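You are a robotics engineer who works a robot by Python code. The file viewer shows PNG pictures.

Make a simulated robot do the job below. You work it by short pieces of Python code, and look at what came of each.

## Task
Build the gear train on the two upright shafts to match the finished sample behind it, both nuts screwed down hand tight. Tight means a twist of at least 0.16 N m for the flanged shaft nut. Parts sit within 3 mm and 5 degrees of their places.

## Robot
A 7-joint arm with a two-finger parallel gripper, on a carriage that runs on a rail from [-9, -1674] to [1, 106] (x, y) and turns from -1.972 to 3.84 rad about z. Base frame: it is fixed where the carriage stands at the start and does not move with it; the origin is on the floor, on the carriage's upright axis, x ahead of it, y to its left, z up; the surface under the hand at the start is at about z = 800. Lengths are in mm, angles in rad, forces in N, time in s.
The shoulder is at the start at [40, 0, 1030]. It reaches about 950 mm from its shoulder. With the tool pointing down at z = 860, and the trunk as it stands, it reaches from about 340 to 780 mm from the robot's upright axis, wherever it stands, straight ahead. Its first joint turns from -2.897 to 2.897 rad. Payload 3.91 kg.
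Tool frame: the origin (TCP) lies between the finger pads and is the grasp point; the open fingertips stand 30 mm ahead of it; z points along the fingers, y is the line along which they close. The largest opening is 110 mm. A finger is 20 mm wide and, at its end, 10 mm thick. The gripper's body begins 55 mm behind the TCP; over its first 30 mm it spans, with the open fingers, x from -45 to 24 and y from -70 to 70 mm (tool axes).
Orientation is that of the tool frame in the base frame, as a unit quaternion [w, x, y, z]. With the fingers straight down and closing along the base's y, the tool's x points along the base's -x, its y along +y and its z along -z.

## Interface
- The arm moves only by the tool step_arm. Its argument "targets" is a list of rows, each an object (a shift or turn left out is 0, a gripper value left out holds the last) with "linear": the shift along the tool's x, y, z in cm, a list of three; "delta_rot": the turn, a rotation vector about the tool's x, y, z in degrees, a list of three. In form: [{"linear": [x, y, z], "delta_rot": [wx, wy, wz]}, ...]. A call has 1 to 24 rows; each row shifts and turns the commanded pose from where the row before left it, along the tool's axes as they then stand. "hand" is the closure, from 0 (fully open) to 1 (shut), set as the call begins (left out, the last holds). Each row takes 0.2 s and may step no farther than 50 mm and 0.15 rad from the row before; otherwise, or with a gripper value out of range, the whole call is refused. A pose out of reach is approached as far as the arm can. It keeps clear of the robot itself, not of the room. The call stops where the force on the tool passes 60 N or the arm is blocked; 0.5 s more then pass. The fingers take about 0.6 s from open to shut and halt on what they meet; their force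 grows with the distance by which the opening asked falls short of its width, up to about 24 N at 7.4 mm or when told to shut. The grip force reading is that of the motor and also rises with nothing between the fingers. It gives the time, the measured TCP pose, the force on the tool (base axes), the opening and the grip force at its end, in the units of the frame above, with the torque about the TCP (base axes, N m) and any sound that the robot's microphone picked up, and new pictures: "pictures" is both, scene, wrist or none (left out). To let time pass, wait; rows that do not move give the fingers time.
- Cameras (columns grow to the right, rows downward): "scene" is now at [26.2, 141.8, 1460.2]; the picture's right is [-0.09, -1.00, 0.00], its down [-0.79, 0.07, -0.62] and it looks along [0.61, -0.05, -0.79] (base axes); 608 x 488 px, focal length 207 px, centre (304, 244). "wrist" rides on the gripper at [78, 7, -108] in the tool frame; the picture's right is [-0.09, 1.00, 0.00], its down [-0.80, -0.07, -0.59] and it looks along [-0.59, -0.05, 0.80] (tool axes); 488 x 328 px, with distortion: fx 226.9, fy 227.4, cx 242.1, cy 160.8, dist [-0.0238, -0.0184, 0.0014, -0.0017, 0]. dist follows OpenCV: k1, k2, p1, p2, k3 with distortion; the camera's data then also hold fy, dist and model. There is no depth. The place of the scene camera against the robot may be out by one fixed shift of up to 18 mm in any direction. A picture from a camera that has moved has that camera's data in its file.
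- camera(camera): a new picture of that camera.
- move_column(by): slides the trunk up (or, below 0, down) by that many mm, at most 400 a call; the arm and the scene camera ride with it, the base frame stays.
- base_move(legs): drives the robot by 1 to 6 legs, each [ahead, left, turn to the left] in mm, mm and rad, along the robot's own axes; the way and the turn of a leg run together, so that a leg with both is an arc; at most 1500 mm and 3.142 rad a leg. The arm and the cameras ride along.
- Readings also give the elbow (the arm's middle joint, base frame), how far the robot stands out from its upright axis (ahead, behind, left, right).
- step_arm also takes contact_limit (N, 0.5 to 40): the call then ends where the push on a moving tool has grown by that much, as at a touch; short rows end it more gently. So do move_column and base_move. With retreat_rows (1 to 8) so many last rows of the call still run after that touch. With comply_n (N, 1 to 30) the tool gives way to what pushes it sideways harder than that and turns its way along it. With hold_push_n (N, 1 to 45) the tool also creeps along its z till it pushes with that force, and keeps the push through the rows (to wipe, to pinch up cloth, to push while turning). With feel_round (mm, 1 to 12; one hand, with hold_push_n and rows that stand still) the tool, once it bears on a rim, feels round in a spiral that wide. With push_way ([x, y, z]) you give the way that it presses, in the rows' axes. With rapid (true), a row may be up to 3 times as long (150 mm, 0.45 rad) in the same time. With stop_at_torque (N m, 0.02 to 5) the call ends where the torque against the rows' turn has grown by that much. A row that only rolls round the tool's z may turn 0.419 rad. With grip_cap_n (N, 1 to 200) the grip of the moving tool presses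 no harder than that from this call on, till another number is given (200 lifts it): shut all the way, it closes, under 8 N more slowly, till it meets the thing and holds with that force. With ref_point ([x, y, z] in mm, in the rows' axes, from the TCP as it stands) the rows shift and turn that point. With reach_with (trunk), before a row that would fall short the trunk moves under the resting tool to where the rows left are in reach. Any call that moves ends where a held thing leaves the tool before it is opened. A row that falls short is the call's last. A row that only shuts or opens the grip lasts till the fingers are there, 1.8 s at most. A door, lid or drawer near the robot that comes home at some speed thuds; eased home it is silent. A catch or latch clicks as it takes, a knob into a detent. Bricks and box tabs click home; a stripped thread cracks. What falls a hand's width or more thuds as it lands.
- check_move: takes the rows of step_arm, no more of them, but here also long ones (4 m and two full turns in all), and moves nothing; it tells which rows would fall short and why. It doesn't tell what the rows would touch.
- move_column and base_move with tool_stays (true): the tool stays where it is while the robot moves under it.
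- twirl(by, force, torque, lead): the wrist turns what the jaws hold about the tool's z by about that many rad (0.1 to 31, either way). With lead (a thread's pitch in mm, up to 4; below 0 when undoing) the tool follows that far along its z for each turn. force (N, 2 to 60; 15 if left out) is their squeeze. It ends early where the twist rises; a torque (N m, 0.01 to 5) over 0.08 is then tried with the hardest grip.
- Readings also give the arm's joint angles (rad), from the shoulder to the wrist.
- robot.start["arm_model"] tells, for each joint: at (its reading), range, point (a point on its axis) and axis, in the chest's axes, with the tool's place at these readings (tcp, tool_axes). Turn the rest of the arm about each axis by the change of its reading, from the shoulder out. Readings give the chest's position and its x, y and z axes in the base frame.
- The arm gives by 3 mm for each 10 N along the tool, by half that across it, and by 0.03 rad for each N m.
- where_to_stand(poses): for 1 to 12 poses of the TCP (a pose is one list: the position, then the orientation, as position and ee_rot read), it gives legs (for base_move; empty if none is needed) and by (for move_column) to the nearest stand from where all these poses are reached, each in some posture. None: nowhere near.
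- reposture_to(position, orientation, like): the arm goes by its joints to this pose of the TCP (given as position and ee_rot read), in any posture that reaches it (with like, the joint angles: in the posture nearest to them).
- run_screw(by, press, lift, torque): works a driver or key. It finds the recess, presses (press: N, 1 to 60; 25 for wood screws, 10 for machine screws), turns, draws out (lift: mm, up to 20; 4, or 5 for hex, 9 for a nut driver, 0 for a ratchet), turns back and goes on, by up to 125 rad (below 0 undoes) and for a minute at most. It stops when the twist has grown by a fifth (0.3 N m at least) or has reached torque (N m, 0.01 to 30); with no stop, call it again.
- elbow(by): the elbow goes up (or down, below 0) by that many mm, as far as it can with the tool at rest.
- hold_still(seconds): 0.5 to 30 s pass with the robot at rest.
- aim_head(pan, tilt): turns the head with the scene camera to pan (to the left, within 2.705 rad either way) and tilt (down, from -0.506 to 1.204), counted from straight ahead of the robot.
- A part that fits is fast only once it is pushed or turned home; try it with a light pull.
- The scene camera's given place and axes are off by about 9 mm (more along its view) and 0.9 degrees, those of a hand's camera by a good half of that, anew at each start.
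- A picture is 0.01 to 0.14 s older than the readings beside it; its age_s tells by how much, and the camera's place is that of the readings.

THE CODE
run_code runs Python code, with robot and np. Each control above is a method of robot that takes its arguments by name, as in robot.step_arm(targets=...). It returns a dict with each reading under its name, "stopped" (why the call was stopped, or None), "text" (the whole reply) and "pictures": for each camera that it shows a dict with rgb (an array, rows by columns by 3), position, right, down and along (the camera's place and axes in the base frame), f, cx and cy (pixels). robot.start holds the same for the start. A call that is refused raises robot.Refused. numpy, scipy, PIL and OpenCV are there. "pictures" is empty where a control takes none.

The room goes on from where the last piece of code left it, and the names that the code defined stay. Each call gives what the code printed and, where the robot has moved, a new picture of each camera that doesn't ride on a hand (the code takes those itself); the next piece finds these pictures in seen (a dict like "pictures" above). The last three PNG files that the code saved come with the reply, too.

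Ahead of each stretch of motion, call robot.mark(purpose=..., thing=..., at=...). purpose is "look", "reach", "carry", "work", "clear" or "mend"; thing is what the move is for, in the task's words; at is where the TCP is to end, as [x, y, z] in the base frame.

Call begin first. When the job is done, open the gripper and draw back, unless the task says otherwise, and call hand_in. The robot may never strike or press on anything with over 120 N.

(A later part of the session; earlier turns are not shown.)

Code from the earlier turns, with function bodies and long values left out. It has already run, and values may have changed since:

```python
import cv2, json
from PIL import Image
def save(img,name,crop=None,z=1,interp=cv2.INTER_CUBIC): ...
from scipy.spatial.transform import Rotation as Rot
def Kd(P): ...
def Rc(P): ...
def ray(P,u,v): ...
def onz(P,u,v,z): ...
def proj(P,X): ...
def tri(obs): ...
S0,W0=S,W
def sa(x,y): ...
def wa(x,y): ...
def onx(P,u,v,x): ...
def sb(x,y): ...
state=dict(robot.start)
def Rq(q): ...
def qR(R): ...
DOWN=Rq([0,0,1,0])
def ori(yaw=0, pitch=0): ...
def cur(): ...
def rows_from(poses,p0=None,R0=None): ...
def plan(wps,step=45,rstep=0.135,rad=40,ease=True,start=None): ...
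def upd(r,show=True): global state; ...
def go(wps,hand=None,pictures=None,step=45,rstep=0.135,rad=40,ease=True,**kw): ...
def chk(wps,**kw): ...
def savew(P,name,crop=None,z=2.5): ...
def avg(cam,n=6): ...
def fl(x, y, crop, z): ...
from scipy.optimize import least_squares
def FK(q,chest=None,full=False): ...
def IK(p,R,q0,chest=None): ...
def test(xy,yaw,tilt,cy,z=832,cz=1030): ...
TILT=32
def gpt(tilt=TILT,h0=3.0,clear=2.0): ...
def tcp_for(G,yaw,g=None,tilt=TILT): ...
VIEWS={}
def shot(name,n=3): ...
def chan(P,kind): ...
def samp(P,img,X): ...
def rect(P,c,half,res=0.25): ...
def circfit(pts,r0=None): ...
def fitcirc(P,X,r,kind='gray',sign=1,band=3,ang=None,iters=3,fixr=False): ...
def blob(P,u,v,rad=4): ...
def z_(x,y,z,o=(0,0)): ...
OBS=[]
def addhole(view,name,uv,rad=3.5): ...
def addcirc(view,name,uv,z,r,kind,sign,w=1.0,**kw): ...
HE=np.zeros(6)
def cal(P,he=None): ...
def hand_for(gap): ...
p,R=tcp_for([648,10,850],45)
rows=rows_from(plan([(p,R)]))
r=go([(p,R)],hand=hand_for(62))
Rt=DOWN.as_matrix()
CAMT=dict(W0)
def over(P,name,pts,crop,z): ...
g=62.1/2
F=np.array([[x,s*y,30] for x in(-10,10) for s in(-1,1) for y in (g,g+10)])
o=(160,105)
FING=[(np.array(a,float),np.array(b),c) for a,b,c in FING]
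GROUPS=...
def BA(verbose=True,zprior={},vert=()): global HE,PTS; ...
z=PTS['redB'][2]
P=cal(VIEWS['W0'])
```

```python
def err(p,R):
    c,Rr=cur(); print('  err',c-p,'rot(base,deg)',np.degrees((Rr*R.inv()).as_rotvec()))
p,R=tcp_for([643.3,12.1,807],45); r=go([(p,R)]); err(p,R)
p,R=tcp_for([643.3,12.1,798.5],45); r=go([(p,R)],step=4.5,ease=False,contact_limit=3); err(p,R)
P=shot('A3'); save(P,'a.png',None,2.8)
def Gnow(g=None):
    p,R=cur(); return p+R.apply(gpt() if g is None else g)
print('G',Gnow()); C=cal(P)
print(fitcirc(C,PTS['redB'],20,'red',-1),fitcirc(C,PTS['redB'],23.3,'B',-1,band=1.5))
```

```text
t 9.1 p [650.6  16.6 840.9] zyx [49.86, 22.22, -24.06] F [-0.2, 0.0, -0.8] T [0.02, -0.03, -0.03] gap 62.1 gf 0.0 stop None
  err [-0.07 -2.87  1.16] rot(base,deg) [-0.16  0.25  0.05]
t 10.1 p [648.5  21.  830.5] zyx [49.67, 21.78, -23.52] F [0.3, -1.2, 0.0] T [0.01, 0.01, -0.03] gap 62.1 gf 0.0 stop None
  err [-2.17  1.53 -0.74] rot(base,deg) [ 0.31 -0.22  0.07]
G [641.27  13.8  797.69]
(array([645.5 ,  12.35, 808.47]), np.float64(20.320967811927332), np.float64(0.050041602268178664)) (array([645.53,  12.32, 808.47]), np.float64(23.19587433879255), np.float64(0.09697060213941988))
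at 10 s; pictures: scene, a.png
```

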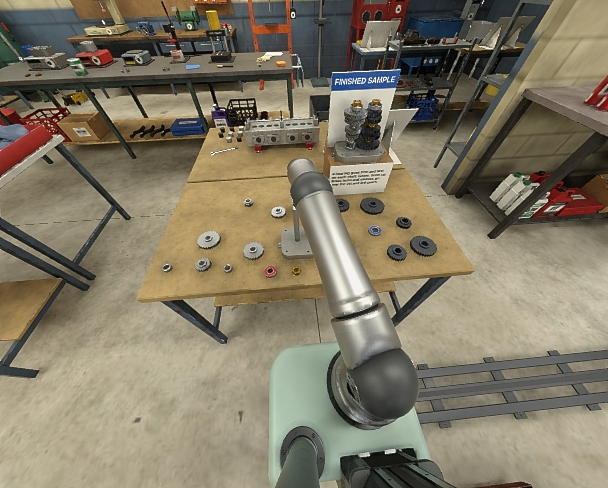

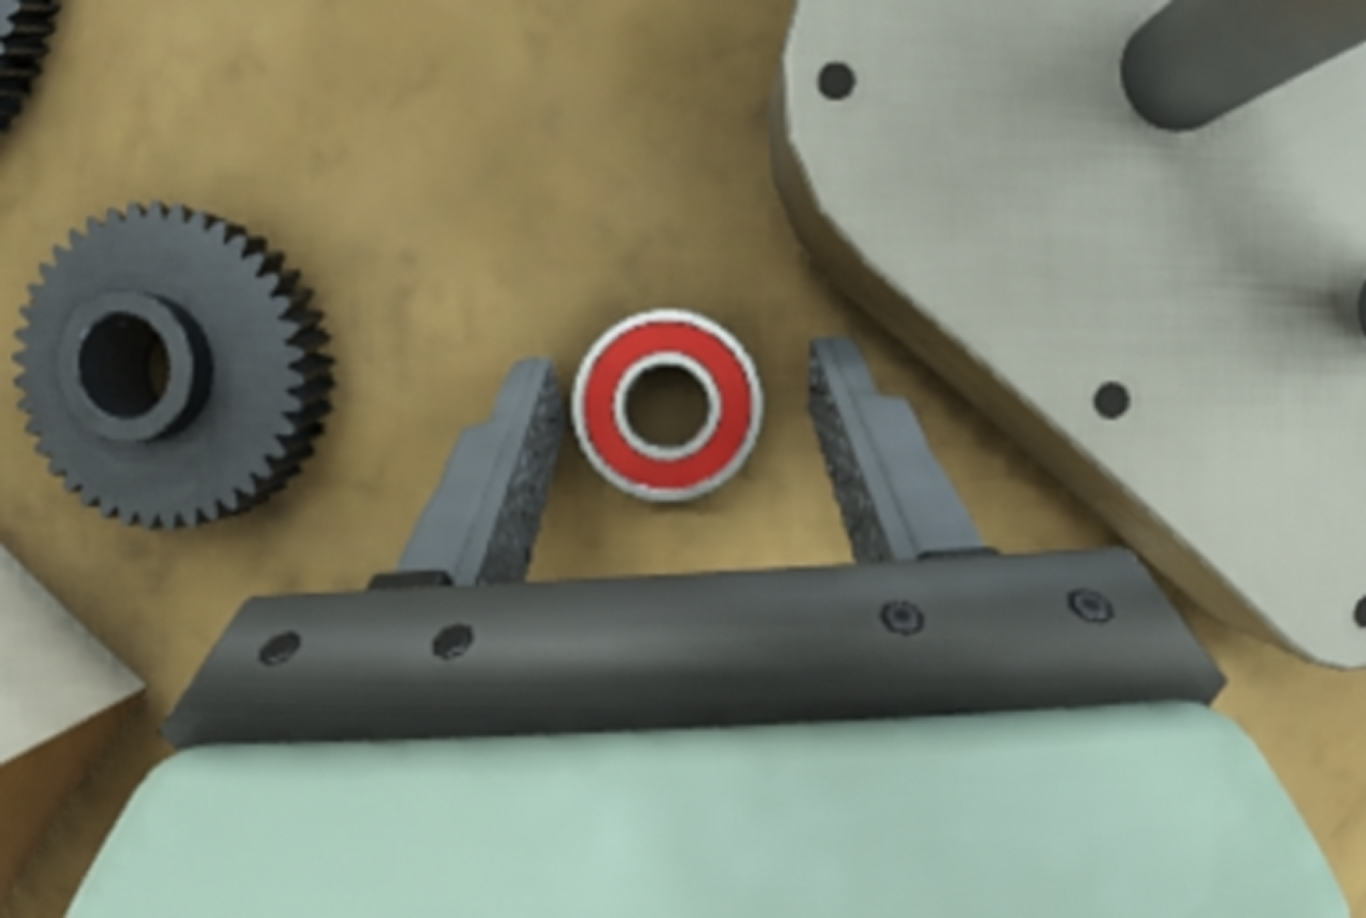

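```python
VIEWS['W0']['tcp']=np.array(robot.start['position']); VIEWS['W1']['tcp']=np.array([743.8,-182.1,1083.5]); VIEWS['W2']['tcp']=np.array([786.1,-178.1,1149.3])
for n,P in VIEWS.items():
    Rt_=Rc(P)@Rc(CAMT).T
    print(n,Rt_.T@(P['position']-P['tcp']),P['position'])
print(state['text']); 
P=VIEWS['A3']; Rt_=Rot.from_matrix(Rc(P)@Rc(CAMT).T); print(np.degrees((Rt_*cur()[1].inv()).as_rotvec()))
for nm,xy in {'hBR':(836,80),'hBM':(1111,400)}.items(): addhole('A3',nm,z_(*xy,2.8),9)
addcirc('A3','redB',z_(668,405,2.8),808.5,20,'red',-1)
addcirc('A3','blk4',z_(124,365,2.8),819.5,12.7,'gray',1,band=2)
for o in OBS:
    if o[0]=='A3': print(o[1],onz(cal(P),o[2],o[3],PTS[o[1]][2])-PTS[o[1]])
```

```text
W0 [  78.21    6.09 -107.49] [ 324.1  -90.9 1307. ]
W1 [  77.87    5.92 -106.75] [ 614.5 -176.7 1110.8]
W2 [  76.95    6.97 -109.36] [ 653.7 -170.8 1130.7]
A1 [  78.09    7.8  -108.28] [ 630.9    1.7 1208.8]
A2 [  79.1     8.01 -107.43] [ 643.1   17.6 1015.9]
A3 [  76.68    6.34 -108.87] [638.1  19.4 963.4]
t: 10.1
position: [648.5, 21.0, 830.5]
ee_rot: [-0.252, -0.369, 0.889, -0.104]
wrist_force: [0.3, -1.2, 0.0]
wrist_torque: [0.01, 0.01, -0.03]
finger_gap: 62.1
grasp_force: 0.0
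joint angles: [-0.255, 1.155, -0.255, 0.955, -0.106, 1.482, -0.654]
elbow: [394.6, 82.1, 1150.0]
joints allow a turn about the tool's z of: [4.014, -2.618]
trunk travel left (down, up): [-475.0, 115.0]
robot x, y, heading: [-2.7, 0.6, 0.0]
stands out: [782.0, 209.0, 316.0, 1885.0]
chest position: [1.9, 0.5, 1029.8]
chest axes: [[1.0, 0.0, 0.0001], [0.0, 1.0, 0.0], [-0.0001, 0.0, 1.0]]
head pan, tilt: [-0.087, 0.908]
[ 0.09 -0.09 -0.16]
A3 redB [645.49  12.35 808.5 ] 20.32 0.05
A3 blk4 [723.65 -92.03 819.5 ] 12.51 0.1
hBR [2.51 0.45 0.  ]
hBM [2.44 0.13 0.  ]
redB [2.19 0.31 0.  ]
blk4 [1.53 0.98 0.  ]
at 10 s; pictures: none, as the robot has not moved
```

```python
CAMT['position']=np.array([77.9,6.9,-108.0])
RCT=Rot.from_matrix(Rc(CAMT))
def mkcam(P,p,R):
    Q=dict(P); Q['position']=p+R.apply(CAMT['position']); Q['right'],Q['down'],Q['along']=(R*RCT).as_matrix().T; Q['p']=np.array(p); Q['R']=R; return Q
def fuse(P,tcp,Rread=None):
    R=Rot.from_matrix(Rc(P))*RCT.inv()
    if Rread is not None: R=Rot.from_rotvec(0.5*(Rread*R.inv()).as_rotvec())*R
    p=0.5*(np.array(tcp)+P['position']-R.apply(CAMT['position']))
    return mkcam(P,p,R)
for n in list(VIEWS): VIEWS[n]=fuse(VIEWS[n],VIEWS[n]['tcp'],cur()[1] if n=='A3' else None)
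def shot(name,n=3):
    P=avg('wrist',n); P=fuse(P,state['position'],cur()[1]); VIEWS[name]=P; return P
DV={}
def view(n,he=None,d=None):
    P=VIEWS[n]; d=DV.get(n,np.zeros(6)) if d is None else d
    return cal(mkcam(P,P['p']+d[:3],Rot.from_rotvec(d[3:]*1e-3)*P['R']),he)
def BA(verbose=True,zprior={}):
    global HE,PTS
    names=sorted({o[1] for o in OBS if sum(1 for p in OBS if p[1]==o[1])>1 or o[1] in zprior})
    X0=[]
    for n in names:
        ob=[(view(o[0]),o[2],o[3]) for o in OBS if o[1]==n]
        X0.append(PTS[n] if n in PTS else tri(ob)[0] if len(ob)>1 else onz(*ob[0],zprior[n][0]))
    vs=sorted({o[0] for o in OBS if o[1] in names}); nv=len(vs)
    byv={v:[o for o in OBS if o[0]==v and o[1] in names] for v in vs}
    def f(x):
        he=x[:6]*[1,1,1,.001,.001,.001]; D=x[6:6+6*nv].reshape(-1,6); X=dict(zip(names,x[6+6*nv:].reshape(-1,3)))
        res=[x[:3]/4*.15,x[3:6]/7*.15,(D[:,:3]/0.5*.15).ravel(),(D[:,3:]/1.5*.15).ravel()]
        for v,d in zip(vs,D):
            ob=byv[v]; res.append(((proj(view(v,he,d),[X[o[1]] for o in ob])-[o[2:4] for o in ob])*np.array([o[4] for o in ob])[:,None]).ravel())
        for n,(z,s) in zprior.items():
            if n in X: res.append([(X[n][2]-z)/s*.15])
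        for G in GROUPS:
            zz=np.array([X[n][2] for n in G if n in X])
            if len(zz)>1: res.append((zz-zz.mean())*0.7)
        CT=cal(CAMT,he)
        for Xt,uv,wt in FING: res.append((proj(CT,Xt)[0]-uv)*wt*.7)
        return np.concatenate(res)
    s=least_squares(f,np.r_[HE*[1,1,1,1e3,1e3,1e3],np.ravel([DV.get(v,np.zeros(6)) for v in vs]),np.ravel(X0)],loss='soft_l1',f_scale=0.3,max_nfev=30)
    HE=s.x[:6]*[1,1,1,.001,.001,.001]; DV.update(zip(vs,s.x[6:6+6*nv].reshape(-1,6))); PTS.update(zip(names,s.x[6+6*nv:].reshape(-1,3)))
    cov=np.linalg.inv(s.jac.T@s.jac)*.15**2
    print('HE',s.x[:6],'sd',np.sqrt(np.diag(cov))[:6],'rms',np.sqrt(np.mean(s.fun**2)))
    print('finger res',[np.round(proj(cal(CAMT),Xt)[0]-uv,1).tolist() for Xt,uv,wt in FING])
    if verbose:
        for v in vs: print(v,DV[v])
        for n in names: print(n,PTS[n],[(o[0],np.round(proj(view(o[0]),PTS[n])[0]-o[2:4],1).tolist()) for o in OBS if o[1]==n])
BA()
C=view('A3'); print('G',C['p']+C['R'].apply(gpt()),'part',PTS['redB'])
```

```text
HE [-1.89 -1.62 -0.16  4.2   6.62 -3.96] sd [0.37 0.39 1.01 1.88 1.75 3.3 ] rms 0.05734208979308341
finger res [[-0.0, -0.5], [0.8, 0.4], [-0.2, -0.2], [-0.3, 0.7]]
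A1 [ 0.17  0.14 -0.12 -0.43 -0.75  0.39]
A2 [ 0.18 -0.28 -0.23  0.38  0.26  0.31]
A3 [-0.09 -0.1   0.42 -0.46 -0.15 -0.16]
W0 [-0.28  0.24 -0.05  1.01  0.59  0.25]
blk3 [ 703.19 -239.    818.94] [('A1', [-0.1, -0.1]), ('W0', [0.1, 0.0])]
blk4 [722.89 -94.76 819.02] [('A2', [0.1, 0.0]), ('W0', [-0.1, -0.0]), ('A3', [-0.0, 0.0])]
blueA [ 555.05 -206.16  808.39] [('A1', [-0.0, 0.0]), ('W0', [-0.0, -0.0])]
blueB [749.41  59.69 808.34] [('A1', [0.0, -0.0]), ('W0', [-0.0, 0.1])]
goldB [502.92 -76.97 813.76] [('A1', [-0.1, -0.0]), ('W0', [0.1, -0.0])]
hBL [573.58 161.4  828.01] [('A1', [-0.0, -0.0]), ('A2', [0.0, 0.0])]
hBM [580.91  81.69 828.04] [('A1', [0.1, 0.0]), ('A2', [-0.0, -0.0]), ('A3', [-0.0, 0.0])]
hBR [570.34  -5.8  827.98] [('A1', [0.0, 0.1]), ('W0', [-0.1, 0.0]), ('A2', [-0.0, -0.0]), ('A3', [0.0, -0.0])]
hFR [470.66  -5.17 828.06] [('A1', [-0.0, 0.0]), ('W0', [0.0, -0.1])]
redB [644.82  10.85 808.38] [('A1', [0.1, -0.0]), ('W0', [0.0, -0.0]), ('A2', [-0.1, -0.0]), ('A3', [0.0, 0.0])]
sil1 [501.83 291.85 819.01] [('A1', [-0.0, 0.0]), ('W0', [0.0, -0.0])]
G [641.88  14.01 798.15] part [644.82  10.85 808.38]
at 10 s; pictures: none, as the robot has not moved
```

```python
print('true step',view('A3')['p']-view('A2')['p'],'commanded',[-4.46,3.74,-52.72])
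EST=[view('A3')['p'].copy(),view('A3')['R']]
def rd(): return np.array(state['position'],float),Rq(state['ee_rot'])
def cur(): return EST[0].copy(),EST[1]
def blend(p,R,k):
    EST[0]=EST[0]+k*(p-EST[0]); EST[1]=Rot.from_rotvec(k*(R*EST[1].inv()).as_rotvec())*EST[1]
def upd(r,show=True):
    global state
    state=r
    if show: print('t',r['t'],'p',r['position'],'F',r['wrist_force'],'T',r['wrist_torque'],'gap',r['finger_gap'],'gf',r['grasp_force'],'q',np.round(r['joint angles'],2).tolist(),'stop',r['stopped'])
    extra=[l for l in r['text'].split('\n') if not any(l.startswith(k) for k in ('t:','position','ee_rot','wrist_','finger_gap','grasp_force','joint','elbow','trunk travel','robot x','stands out','chest','head pan'))]
    if extra: print('  >>',extra)
    return r
def run(poses,hand=None,check=False,**kw):
    rows=rows_from(poses)
    if check:
        t=robot.check_move(targets=rows[:24])['text']
        if 'every row is in reach' not in t: raise RuntimeError(t)
    i=0
    while i<len(rows):
        a=dict(kw)
        if hand is not None: a['hand']=hand
        r=upd(robot.step_arm(targets=rows[i:i+24],**a)); i=min(i+24,len(rows))
        EST[0],EST[1]=np.array(poses[i-1][0],float),poses[i-1][1]
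        p,R=rd(); d=p-EST[0]; da=np.degrees((R*EST[1].inv()).as_rotvec())
        print('   read-cmd',d,da)
        if r['stopped'] or np.linalg.norm(d)>5 or 'comply_n' in kw or 'hold_push_n' in kw: blend(p,R,1.0)
        else: blend(p,R,0.3)
        if r['stopped']: break
    return r
def go(wps,hand=None,step=45,rstep=0.135,rad=40,ease=True,check=False,**kw):
    return run(plan(wps,step,rstep,rad,ease),hand,check,**kw)
def shot(name,n=2):
    P=avg('wrist',n); P=fuse(P,*rd()); VIEWS[name]=P; return P
p,R=cur(); p=p+[2.94,-3.16,-0.5]
r=run([(p,R)]*4,hand=1.0)
P=shot('A4'); save(P,'a.png',None,2.8)
```

```text
true step [ -5.44   2.95 -51.68] commanded [-4.46, 3.74, -52.72]
t 10.9 p [653.4, 19.5, 830.7] F [0.4, 0.8, 1.6] T [-0.01, 0.04, 0.0] gap 46.5 gf 23.4 q [-0.25, 1.17, -0.26, 0.93, -0.11, 1.5, -0.66] stop None
  >> ['mean force: [-0.8, 0.44, 2.71]']
   read-cmd [1.37 1.47 0.23] [0.08 0.1  0.06]
at 11 s; pictures: scene, a.png
```

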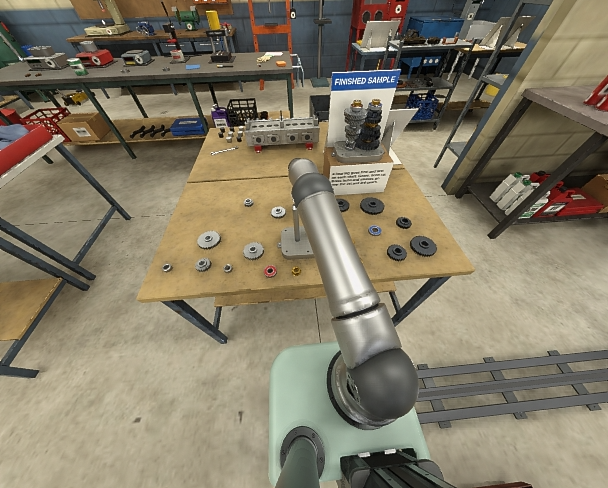

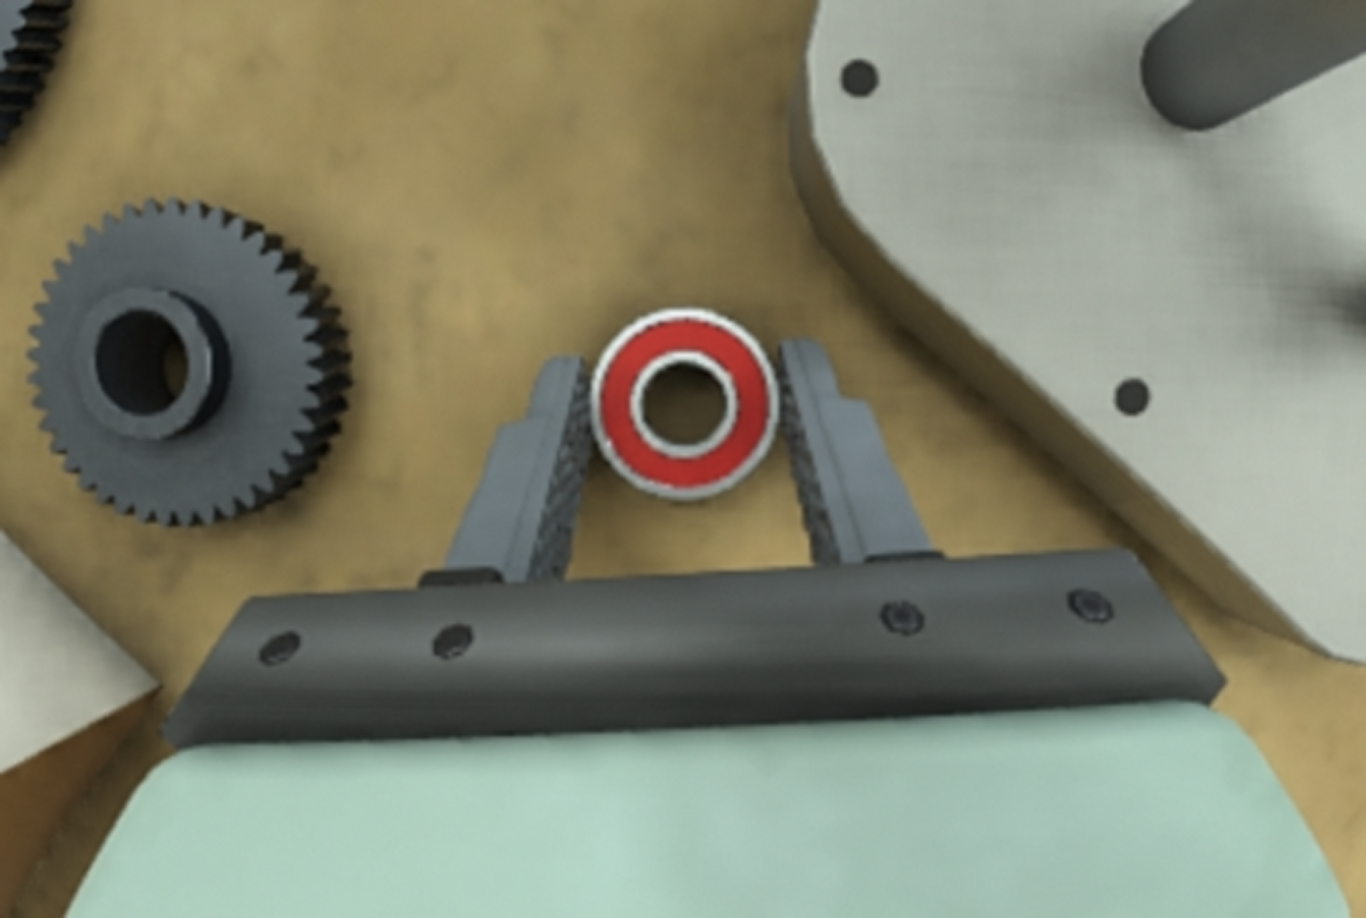

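```python
def addcirc(vw,name,X,r,kind,sign,w=1.0,**kw):
    P=view(vw)
    if len(X)==2 or (len(X)==3 and isinstance(X,tuple)): X=onz(P,X[0],X[1],X[2])
    X,rr,e=fitcirc(P,X,r,kind,sign,**kw); 
    OBS[:]=[o for o in OBS if (o[0],o[1])!=(vw,name)]
    OBS.append((vw,name,*proj(P,X)[0],w)); print(vw,name,X,round(rr,2),round(e,2)); return X,rr
def holes(vw,names=('hFR','hFM','hFL','hBR','hBM','hBL')):
    P=view(vw)
    for n in names:
        if n in PTS:
            uv=proj(P,PTS[n])[0]; rad=227*3.3/((PTS[n]-P['position'])@P['along'])*1.8
            if rad+1<uv[0]<487-rad and rad+1<uv[1]<185:
                b=blob(P,*uv,max(rad,3.5)); OBS[:]=[o for o in OBS if (o[0],o[1])!=(vw,n)]
                if np.linalg.norm(np.array(b)-uv)<4: OBS.append((vw,n,*b,1.0)); print(vw,n,np.array(b)-uv)
holes('A4',('hBR','hBM')); addcirc('A4','blk4',PTS['blk4'],12.6,'gray',1,band=2)
addcirc('A1','topR',(*z_(597,192,8,(290,0)),1003),7.1,'gray',-1,band=1.5)
addcirc('A1','topL',(*z_(1183,519,8,(290,0)),1003),7.1,'gray',-1,band=1.5)
addcirc('W0','topL',(*z_(692,785,6,(270,10)),1003),7.1,'gray',0,band=1.5,w=.4)
BA(False); print(PTS['topL'],PTS['hBR'])
def basefit(vw,xy,r):
    P=view(vw); d=np.array(P['position'][:2])-xy; a=np.degrees(np.arctan2(d[1],d[0]))
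    return fitcirc(P,[*xy,PTS['hBR'][2]],r,'gray',1,band=2.5,ang=np.arange(a-80,a+80,3))
for vw in ('A1','A2'): print(vw,basefit(vw,np.array([521.,50]),12.3),basefit(vw,np.array([521.,122]),10))
C=view('A4'); X,rr,e=fitcirc(C,PTS['redB'],20.3,'red',-1); print(X,rr,'in tool',C['R'].inv().apply(X-C['p']),'G',C['p']+C['R'].apply(gpt()))
```

```text
A4 hBR [0.17 1.43]
A4 hBM [-0.15  1.11]
A4 blk4 [723.21 -93.98 819.02] 12.61 0.1
A1 topR [ 519.12   47.37 1003.  ] 7.14 0.1
A1 topL [ 519.6   120.43 1003.  ] 7.26 0.1
W0 topL [ 523.95  120.75 1003.  ] 6.69 0.32
HE [-1.93 -1.68 -0.21  3.81  6.87 -4.03] sd [0.36 0.38 1.   1.82 1.68 3.19] rms 0.05628429944612073
finger res [[-0.0, -0.5], [0.8, 0.3], [-0.2, -0.2], [-0.3, 0.7]]
[ 521.56  118.39 1006.62] [570.44  -5.65 827.85]
A1 (array([521.12,  46.32, 827.85]), np.float64(12.244742848999469), np.float64(0.11379152937773185)) (array([521.5 , 118.29, 827.85]), np.float64(9.788853006726635), np.float64(0.16831452014610893))
A2 (array([521.17,  46.45, 827.85]), np.float64(12.221533741591731), np.float64(0.097329430323561)) (array([522.2 , 117.66, 827.85]), np.float64(9.4239097842728), np.float64(0.05860455904511408))
[645.52  10.68 808.25] 20.334193445774687 in tool [-3.04 -0.13 25.03] G [645.64  11.03 798.35]
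at 11 s; pictures: none, as the robot has not moved
```

```python
SH={'L':np.array([521.55,118.35]),'R':np.array([521.15,46.4])}; ZTOP=1006.6; ZPL=827.9; ZT=797.4
def UP(tilt=TILT): t=np.radians(tilt); return np.array([np.sin(t),0,-np.cos(t)])
gb=np.array([-3.04,-0.13,25.03])-UP()*11
def mk(purpose,thing,p): robot.mark(purpose=purpose,thing=thing,at=[float(round(v,1)) for v in p])
w1=tcp_for([645,11,1030],60,gb); w2=tcp_for([*SH['L'],ZTOP+14],90,gb)
mk('carry','red bearing to the foot of the left shaft',tcp_for([*SH['L'],ZPL+30],90,gb)[0])
r=go([(*w1,45),w2],check=True)
P=shot('B1'); save(P,'a.png',None,2.8)
```

```text
t 13.4 p [521.1, 129.8, 1053.7] F [-0.4, 0.8, -0.7] T [0.0, 0.01, -0.01] gap 46.5 gf 24.1 q [-0.6, 0.46, -0.19, 1.59, -0.43, 1.38, -1.0] stop None
   read-cmd [-0.32  0.76 -0.74] [-0.36  0.22 -0.4 ]
at 13 s; pictures: scene, a.png
```

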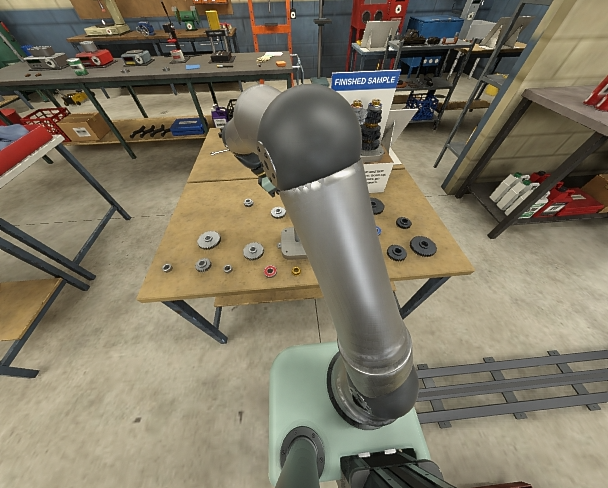

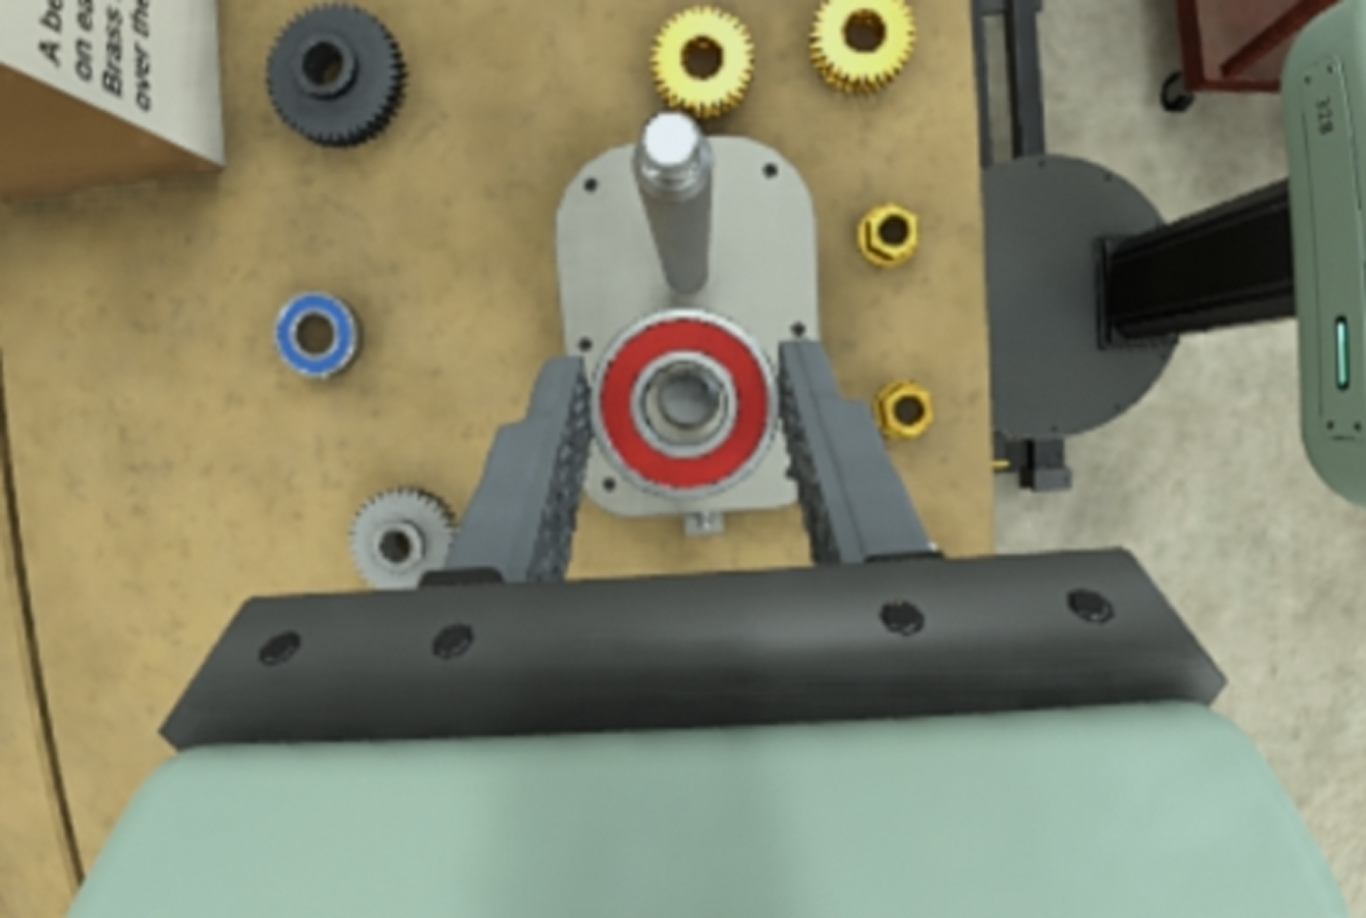

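```python
holes('B1',('hFR','hBR','hBM','hBL'))
addhole('B1','hFM',z_(798,329,2.8),3.5)
addcirc('B1','blueB',PTS['blueB'],23.3,'blue',-1,band=2); addcirc('B1','blk4',PTS['blk4'],12.6,'gray',1,band=2); addcirc('B1','goldB',PTS['goldB'],12.2,'R',1,band=2.5)
addcirc('B1','topR',[*SH['R'],ZTOP],7.1,'gray',-1,band=1.8)
BA(False); print({k:PTS[k] for k in ('topL','topR','hBR','hFM','blueB','blueA','goldB','blk3','blk4')})
C=view('B1')
ptop=C['p']+C['R'].apply([-3.04,-0.13,25.03])
X,rr,e=fitcirc(C,ptop,20.3,'red',-1); print('part',X,rr,e,'pred',ptop)
print('tip',fitcirc(C,[*SH['L'],ZTOP],7.1,'gray',0,band=1.5))
save(VIEWS['B1'],'a.png',(205,105,285,185),12)
print(proj(S0,[VIEWS['W0']['position']]))
save(S0,'b.png',(360,70,470,190),9)
```

```text
B1 hFR [ 0.31 -1.63]
B1 hBR [ 0.03 -1.63]
B1 hBM [ 0.17 -1.32]
B1 hBL [ 0.04 -1.16]
B1 blueB [750.05  57.36 808.21] 23.26 0.11
B1 blk4 [723.38 -97.37 818.92] 12.49 0.19
B1 goldB [502.66 -79.56 813.61] 12.15 0.15
B1 topR [ 520.3    44.73 1006.6 ] 7.21 0.18
HE [-2.09 -1.9  -0.32  1.95  7.48 -7.2 ] sd [0.31 0.35 0.98 1.51 1.33 2.66] rms 0.06427683498933777
finger res [[0.2, -0.8], [0.9, 0.1], [-0.0, -0.1], [-0.2, 0.8]]
{'topL': array([ 521.04,  117.85, 1006.71]), 'topR': array([ 520.84,   45.98, 1006.73]), 'hBR': array([570.67,  -6.03, 828.12]), 'hFM': array([461.12,  82.26, 828.21]), 'blueB': array([749.6 ,  59.99, 808.74]), 'blueA': array([ 556.07, -206.39,  808.73]), 'goldB': array([503.51, -77.43, 813.86]), 'blk3': array([ 704.37, -238.87,  819.18]), 'blk4': array([723.44, -94.35, 819.25])}
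part [ 521.69  119.67 1031.12] 20.362000202920324 0.0923540315240956 pred [ 521.59  119.66 1031.12]
tip (array([ 521.37,  117.96, 1006.6 ]), np.float64(6.9531224517552115), np.float64(0.11764484976376721))
[[438.7  141.83]]
at 13 s; pictures: a.png, b.png
```

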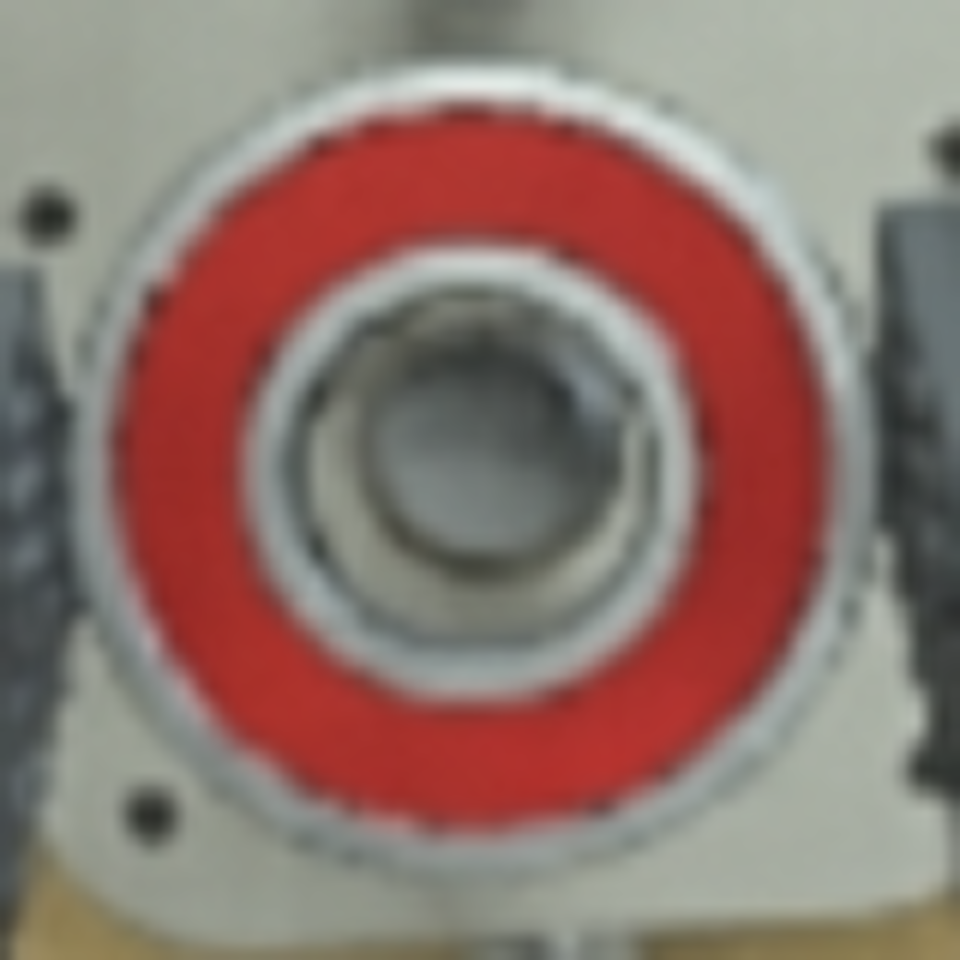

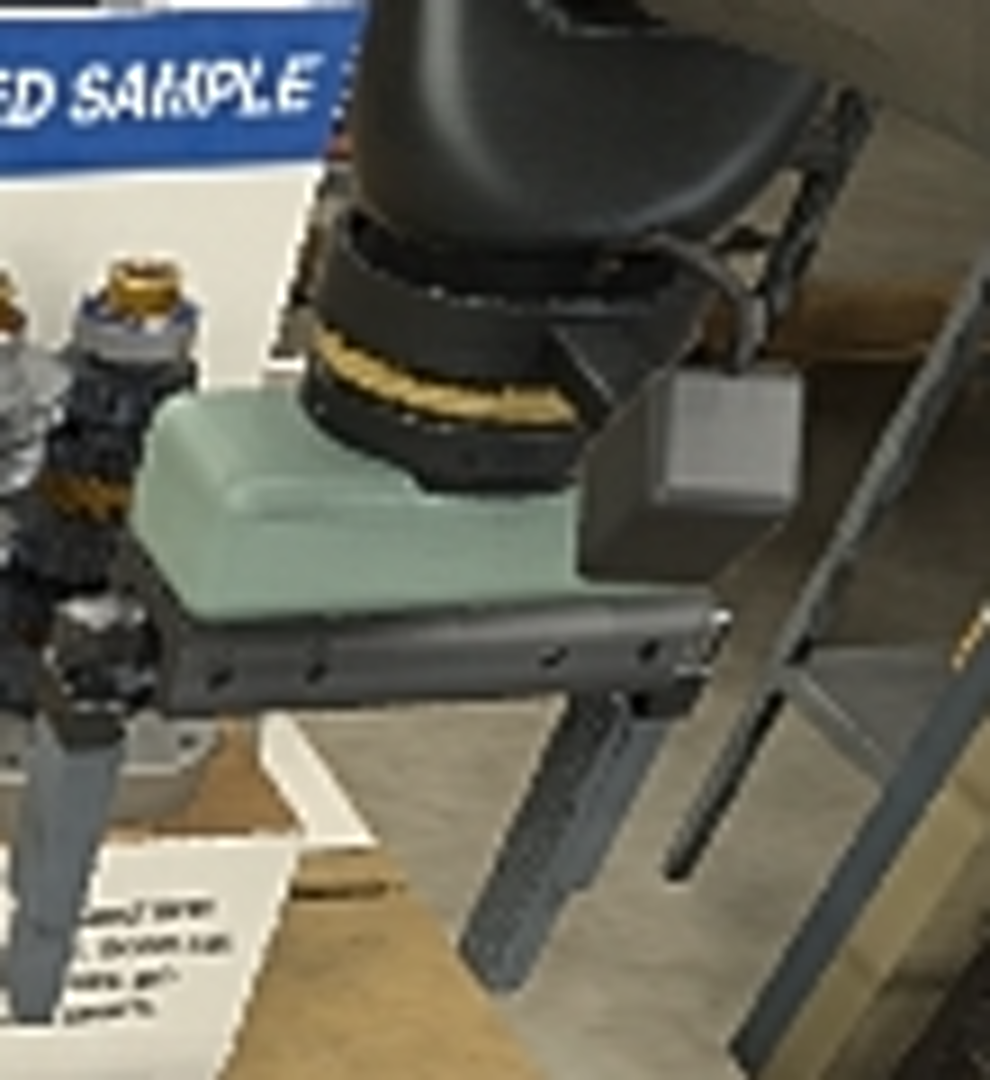

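```python
SH['L']=np.array([521.2,117.9]); SH['R']=np.array([520.85,46.0]); ZTOP=1006.7; ZPL=828.15; ZT=797.7
EST[0],EST[1]=C['p'].copy(),C['R']
gb=C['R'].inv().apply(X-C['p'])-UP()*11
def down(sh,zs,yaw,gb,tilt=TILT): return [tcp_for([*SH[sh],z],yaw,gb,tilt) for z in zs]
r=run(down('L',[ZTOP+8]+list(np.arange(ZTOP+3,ZTOP-33,-5)),90,gb),contact_limit=8)
```

```text
t 15.6 p [521.5, 128.2, 1008.0] F [-1.6, 1.0, -0.6] T [0.03, 0.08, -0.03] gap 46.5 gf 24.1 q [-0.6, 0.5, -0.18, 1.66, -0.44, 1.26, -0.96] stop None
   read-cmd [ 0.54 -0.38 -0.54] [ 0.15 -0.11  0.2 ]
at 16 s; pictures: scene
```

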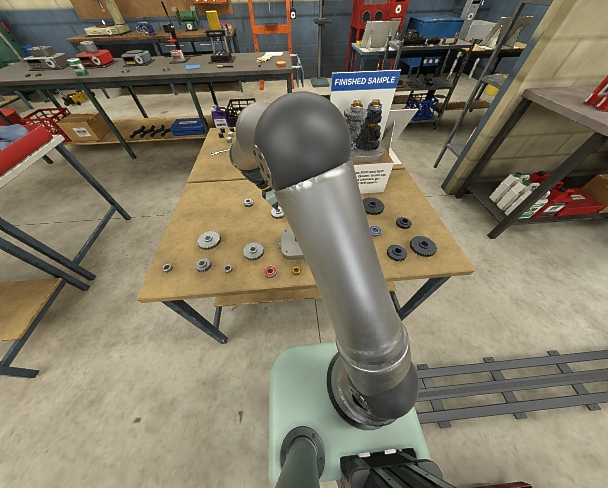

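```python
r=run(down('L',ZTOP-np.array([40,52,66,80,94,108,120,130,138,143]),90,gb))
P=shot('B2'); save(P,'a.png',None,2)
```

```text
t 17.9 p [521.6, 128.6, 900.0] F [-2.4, 0.6, -0.6] T [0.07, 0.1, -0.03] gap 46.5 gf 23.9 q [-0.61, 0.66, -0.2, 1.73, -0.44, 1.04, -0.86] stop None
   read-cmd [0.64 0.02 2.46] [ 0.15 -0.11  0.2 ]
at 18 s; pictures: scene, a.png
```

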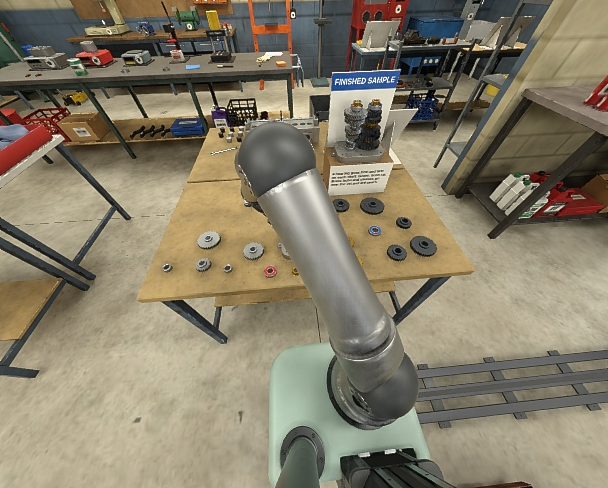

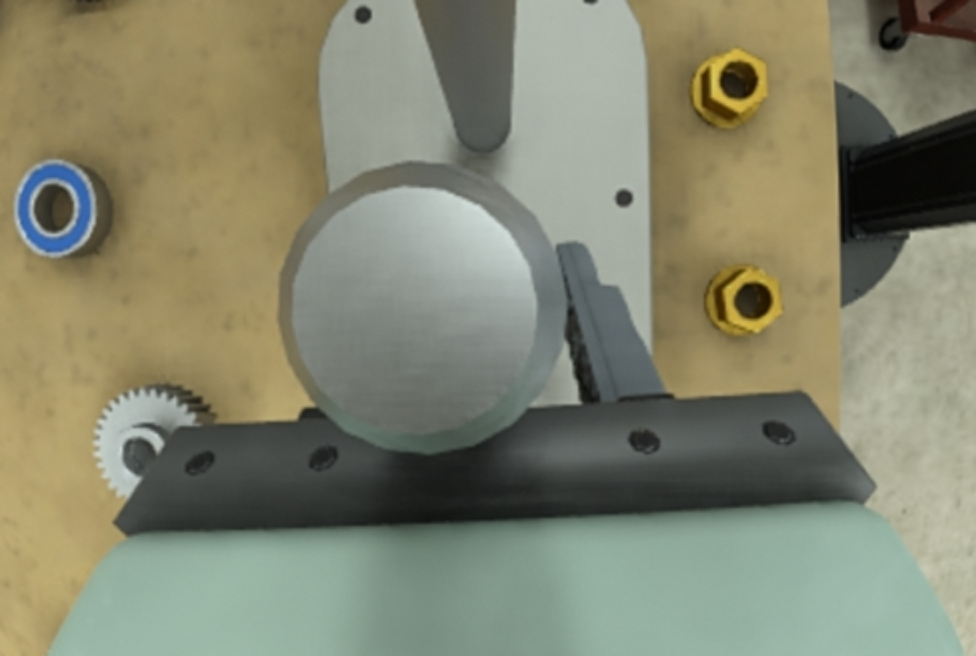

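```python
C=view('A1')
for n,ang in (('blueA',None),('blueB',np.arange(90,330,4))): print(n,fitcirc(C,PTS[n],23.3,'blue',-1,ang=ang),fitcirc(C,PTS[n],12.8,'B',1,band=1.5,ang=ang))
def leave(yaw,ztop=1075,out=45):
    p,R=cur(); d=np.array([np.cos(np.radians(yaw)),np.sin(np.radians(yaw)),0])
    return [(p+[0,0,14],R,10),(np.array([*(p+d*out)[:2],ztop]),R,50)]
def still(n): return [cur()]*n
mk('clear','red bearing on the left shaft',leave(90)[1][0])
p0,R0=cur()
w=leave(90,1085,20); w[1]=(w[1][0],ori(70,-25),60)
pre=tcp_for([*PTS['blueA'][:2],ZT+50],-90)
poses=still(2)+plan(w+[(np.array([560,10,1095.]),ori(0,-10),60),(np.array([556,-170,1040.]),ori(-70,-28),60),pre])
print(len(poses)); k=8
t=robot.check_move(targets=rows_from(poses)[:24])['text']; print(t)
```

```text
blueA (array([ 556.06, -206.36,  808.73]), np.float64(23.06363573749641), np.float64(0.2935155309820008)) (array([ 555.82, -206.17,  808.73]), np.float64(12.167983008791447), np.float64(0.1980509704029938))
blueB (array([749.68,  60.05, 808.74]), np.float64(23.44710476541453), np.float64(0.10300968087086737)) (array([748.9 ,  59.89, 808.74]), np.float64(12.360176369656763), np.float64(0.2896601402003842))
30
every row is in reach
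at 18 s; pictures: scene
```

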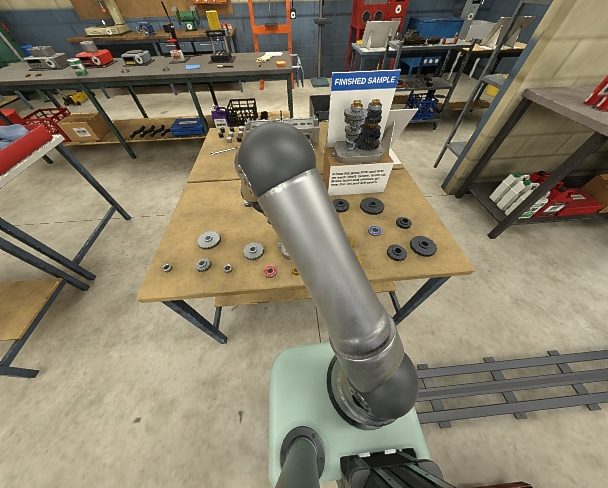

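```python
PARTS={ # name: [x,y,radius,height]
'redA':[402,226,23.5,11],'blueA':[556.0,-206.4,26,11],'blueB':[749.6,60,26,11],'goldB':[503.5,-77.4,28.5,16],'goldA':[409,-83,28.5,16],
'blk3':[704.4,-238.9,54,21.5],'blk4':[723.4,-94.4,42,21.5],'blk1':[453,-366,48,21.5],'blk2':[435,-251,36,21.5],'blk5':[592,-340,31,21.5],
'sil1':[502,292,40,21.5],'spc':[428,377,14,16],'spc2':[440,595,14,16],'silsm':[450,472,27,21.5],'silbig':[573,476,45,21.5],'white':[704,195,33,21.5],'pin':[780,333,21,21.5],
'nutA':[394,130,17,16],'nutB':[397,27,17,16]}
STACK={'L':[(23.5,ZPL+11)],'R':[]}
def boxpts(x,y,z,s=7):
    ax=[np.linspace(a,b,max(2,int(abs(b-a)/s)+1)) for a,b in (x,y,z)]
    G=np.stack(np.meshgrid(*ax,indexing='ij'),-1); m=np.zeros(G.shape[:3],bool); m[[0,-1]]=1; m[:,[0,-1]]=1; m[:,:,[0,-1]]=1
    return G[m]
def handpts(gap):
    g=gap/2
    fin=np.vstack([boxpts((-10,10),(s*g,s*(g+10)),(10,30),4) for s in(-1,1)]+[boxpts((-10,10),(s*g,s*(g+17)),(-55,10),5) for s in(-1,1)])
    a=np.linspace(0,2*np.pi,30); cyl=np.array([[50*np.cos(t),50*np.sin(t),z] for t in a for z in np.arange(-260,-109,12)])
    body=np.vstack([boxpts((-45,24),(-75,75),(-110,-55)),boxpts((68,104),(-9,23),(-140,-108)),cyl])
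    return fin,body
def dcyl(Q,c,r,top):
    a=np.linalg.norm(Q[:,:2]-c,axis=1)-r; b=Q[:,2]-top
    return np.where((a<0)&(b<0),np.maximum(a,b),np.hypot(np.maximum(a,0),np.maximum(b,0))).min()
def dbox(Q,lo,hi): return np.linalg.norm(np.maximum(np.maximum(np.array(lo)-Q,Q-np.array(hi)),0),axis=1).min()
def clearance(poses,gap,held=None,skip=(),show=20):
    fin,body=handpts(gap); sets={'fin':fin,'body':body}
    if held is not None:
        gb_,rad,ht,tl=held; u=UP(tl); e1=np.array([0,1,0.]); e2=np.cross(u,e1)
        sets['part']=np.array([gb_+u*h+rad*(np.cos(t)*e1+np.sin(t)*e2) for t in np.linspace(0,6.28,40) for h in (0,min(ht,14))])
    best={}; prev=cur()
    for i,(p,R) in enumerate(poses):
        for f in (.5,1):
            pp=prev[0]*(1-f)+p*f; RR=Rot.from_rotvec((R*prev[1].inv()).as_rotvec()*f)*prev[1]
            for sn,Sx in sets.items():
                Q=pp+RR.apply(Sx); d={}
                for s in 'LR':
                    d['shaft'+s]=dcyl(Q,SH[s],10 if s=='L' else 12.5,ZTOP)
                    if STACK[s]: d['stack'+s]=min(dcyl(Q,SH[s],r_,t_) for r_,t_ in STACK[s])
                d['plate']=dbox(Q,[448,-45,0],[594,205,ZPL]); d['sample']=min(dbox(Q,[812,-330,0],[1050,-35,960]),dbox(Q,[830,-330,0],[1050,-60,1280])); d['table']=Q[:,2].min()-ZT
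                for n,(x,y,r_,h) in PARTS.items(): d[n]=dcyl(Q,[x,y],r_,ZT+h)
                for k_,v in d.items():
                    if k_ in skip: continue
                    if v<best.get((sn,k_),(1e9,))[0]: best[(sn,k_)]=(round(float(v),1),i)
        prev=(p,R)
    print('clear:',{f'{a}-{b}':v for (a,b),v in sorted(best.items(),key=lambda t:t[1]) if v[0]<show})
    return best
w=leave(90,1065,25)
poses=still(2)+plan(w); clearance(poses,70)
r=run(poses,hand=hand_for(70))
mk('reach','blue bearing',tcp_for([*PTS['blueA'][:2],ZT],-90)[0])
poses=plan([(np.array([560,20,1095.]),ori(10,-12),60),(np.array([556,-170,1040.]),ori(-65,-26),70),pre]); print(len(poses)); b=clearance(poses,70)
assert min(v[0] for v in b.values())>10
r=run(poses,check=True)
P=shot('C1'); save(P,'a.png',None,2.5)
```

```text
clear: {'body-shaftL': (9.7, 0)}
t 20.0 p [522.1, 152.6, 1064.4] F [0.3, 0.5, 0.5] T [0.01, 0.02, 0.01] gap 70.3 gf 0.1 q [-0.62, 0.46, -0.17, 1.54, -0.42, 1.42, -0.99] stop None
   read-cmd [ 0.95 -0.98 -0.6 ] [ 0.26 -0.08  0.14]
26
clear: {}
t 25.3 p [555.2, -202.0, 938.3] F [0.3, 0.3, -0.1] T [-0.02, 0.0, -0.01] gap 70.3 gf 0.1 q [0.16, 0.83, -0.59, 1.39, 0.78, 1.51, 0.5] stop None
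   read-cmd [-0.84 -1.77  1.35] [ 0.19 -0.14 -0.24]
t 26.1 p [556.8, -217.4, 882.0] F [0.0, -0.1, 0.4] T [0.0, -0.02, -0.01] gap 70.3 gf 0.1 q [0.2, 0.93, -0.6, 1.42, 0.9, 1.44, 0.52] stop None
   read-cmd [ 0.73 -0.59  1.56] [-0.23 -0.08 -0.02]
at 26 s; pictures: scene, a.png
```

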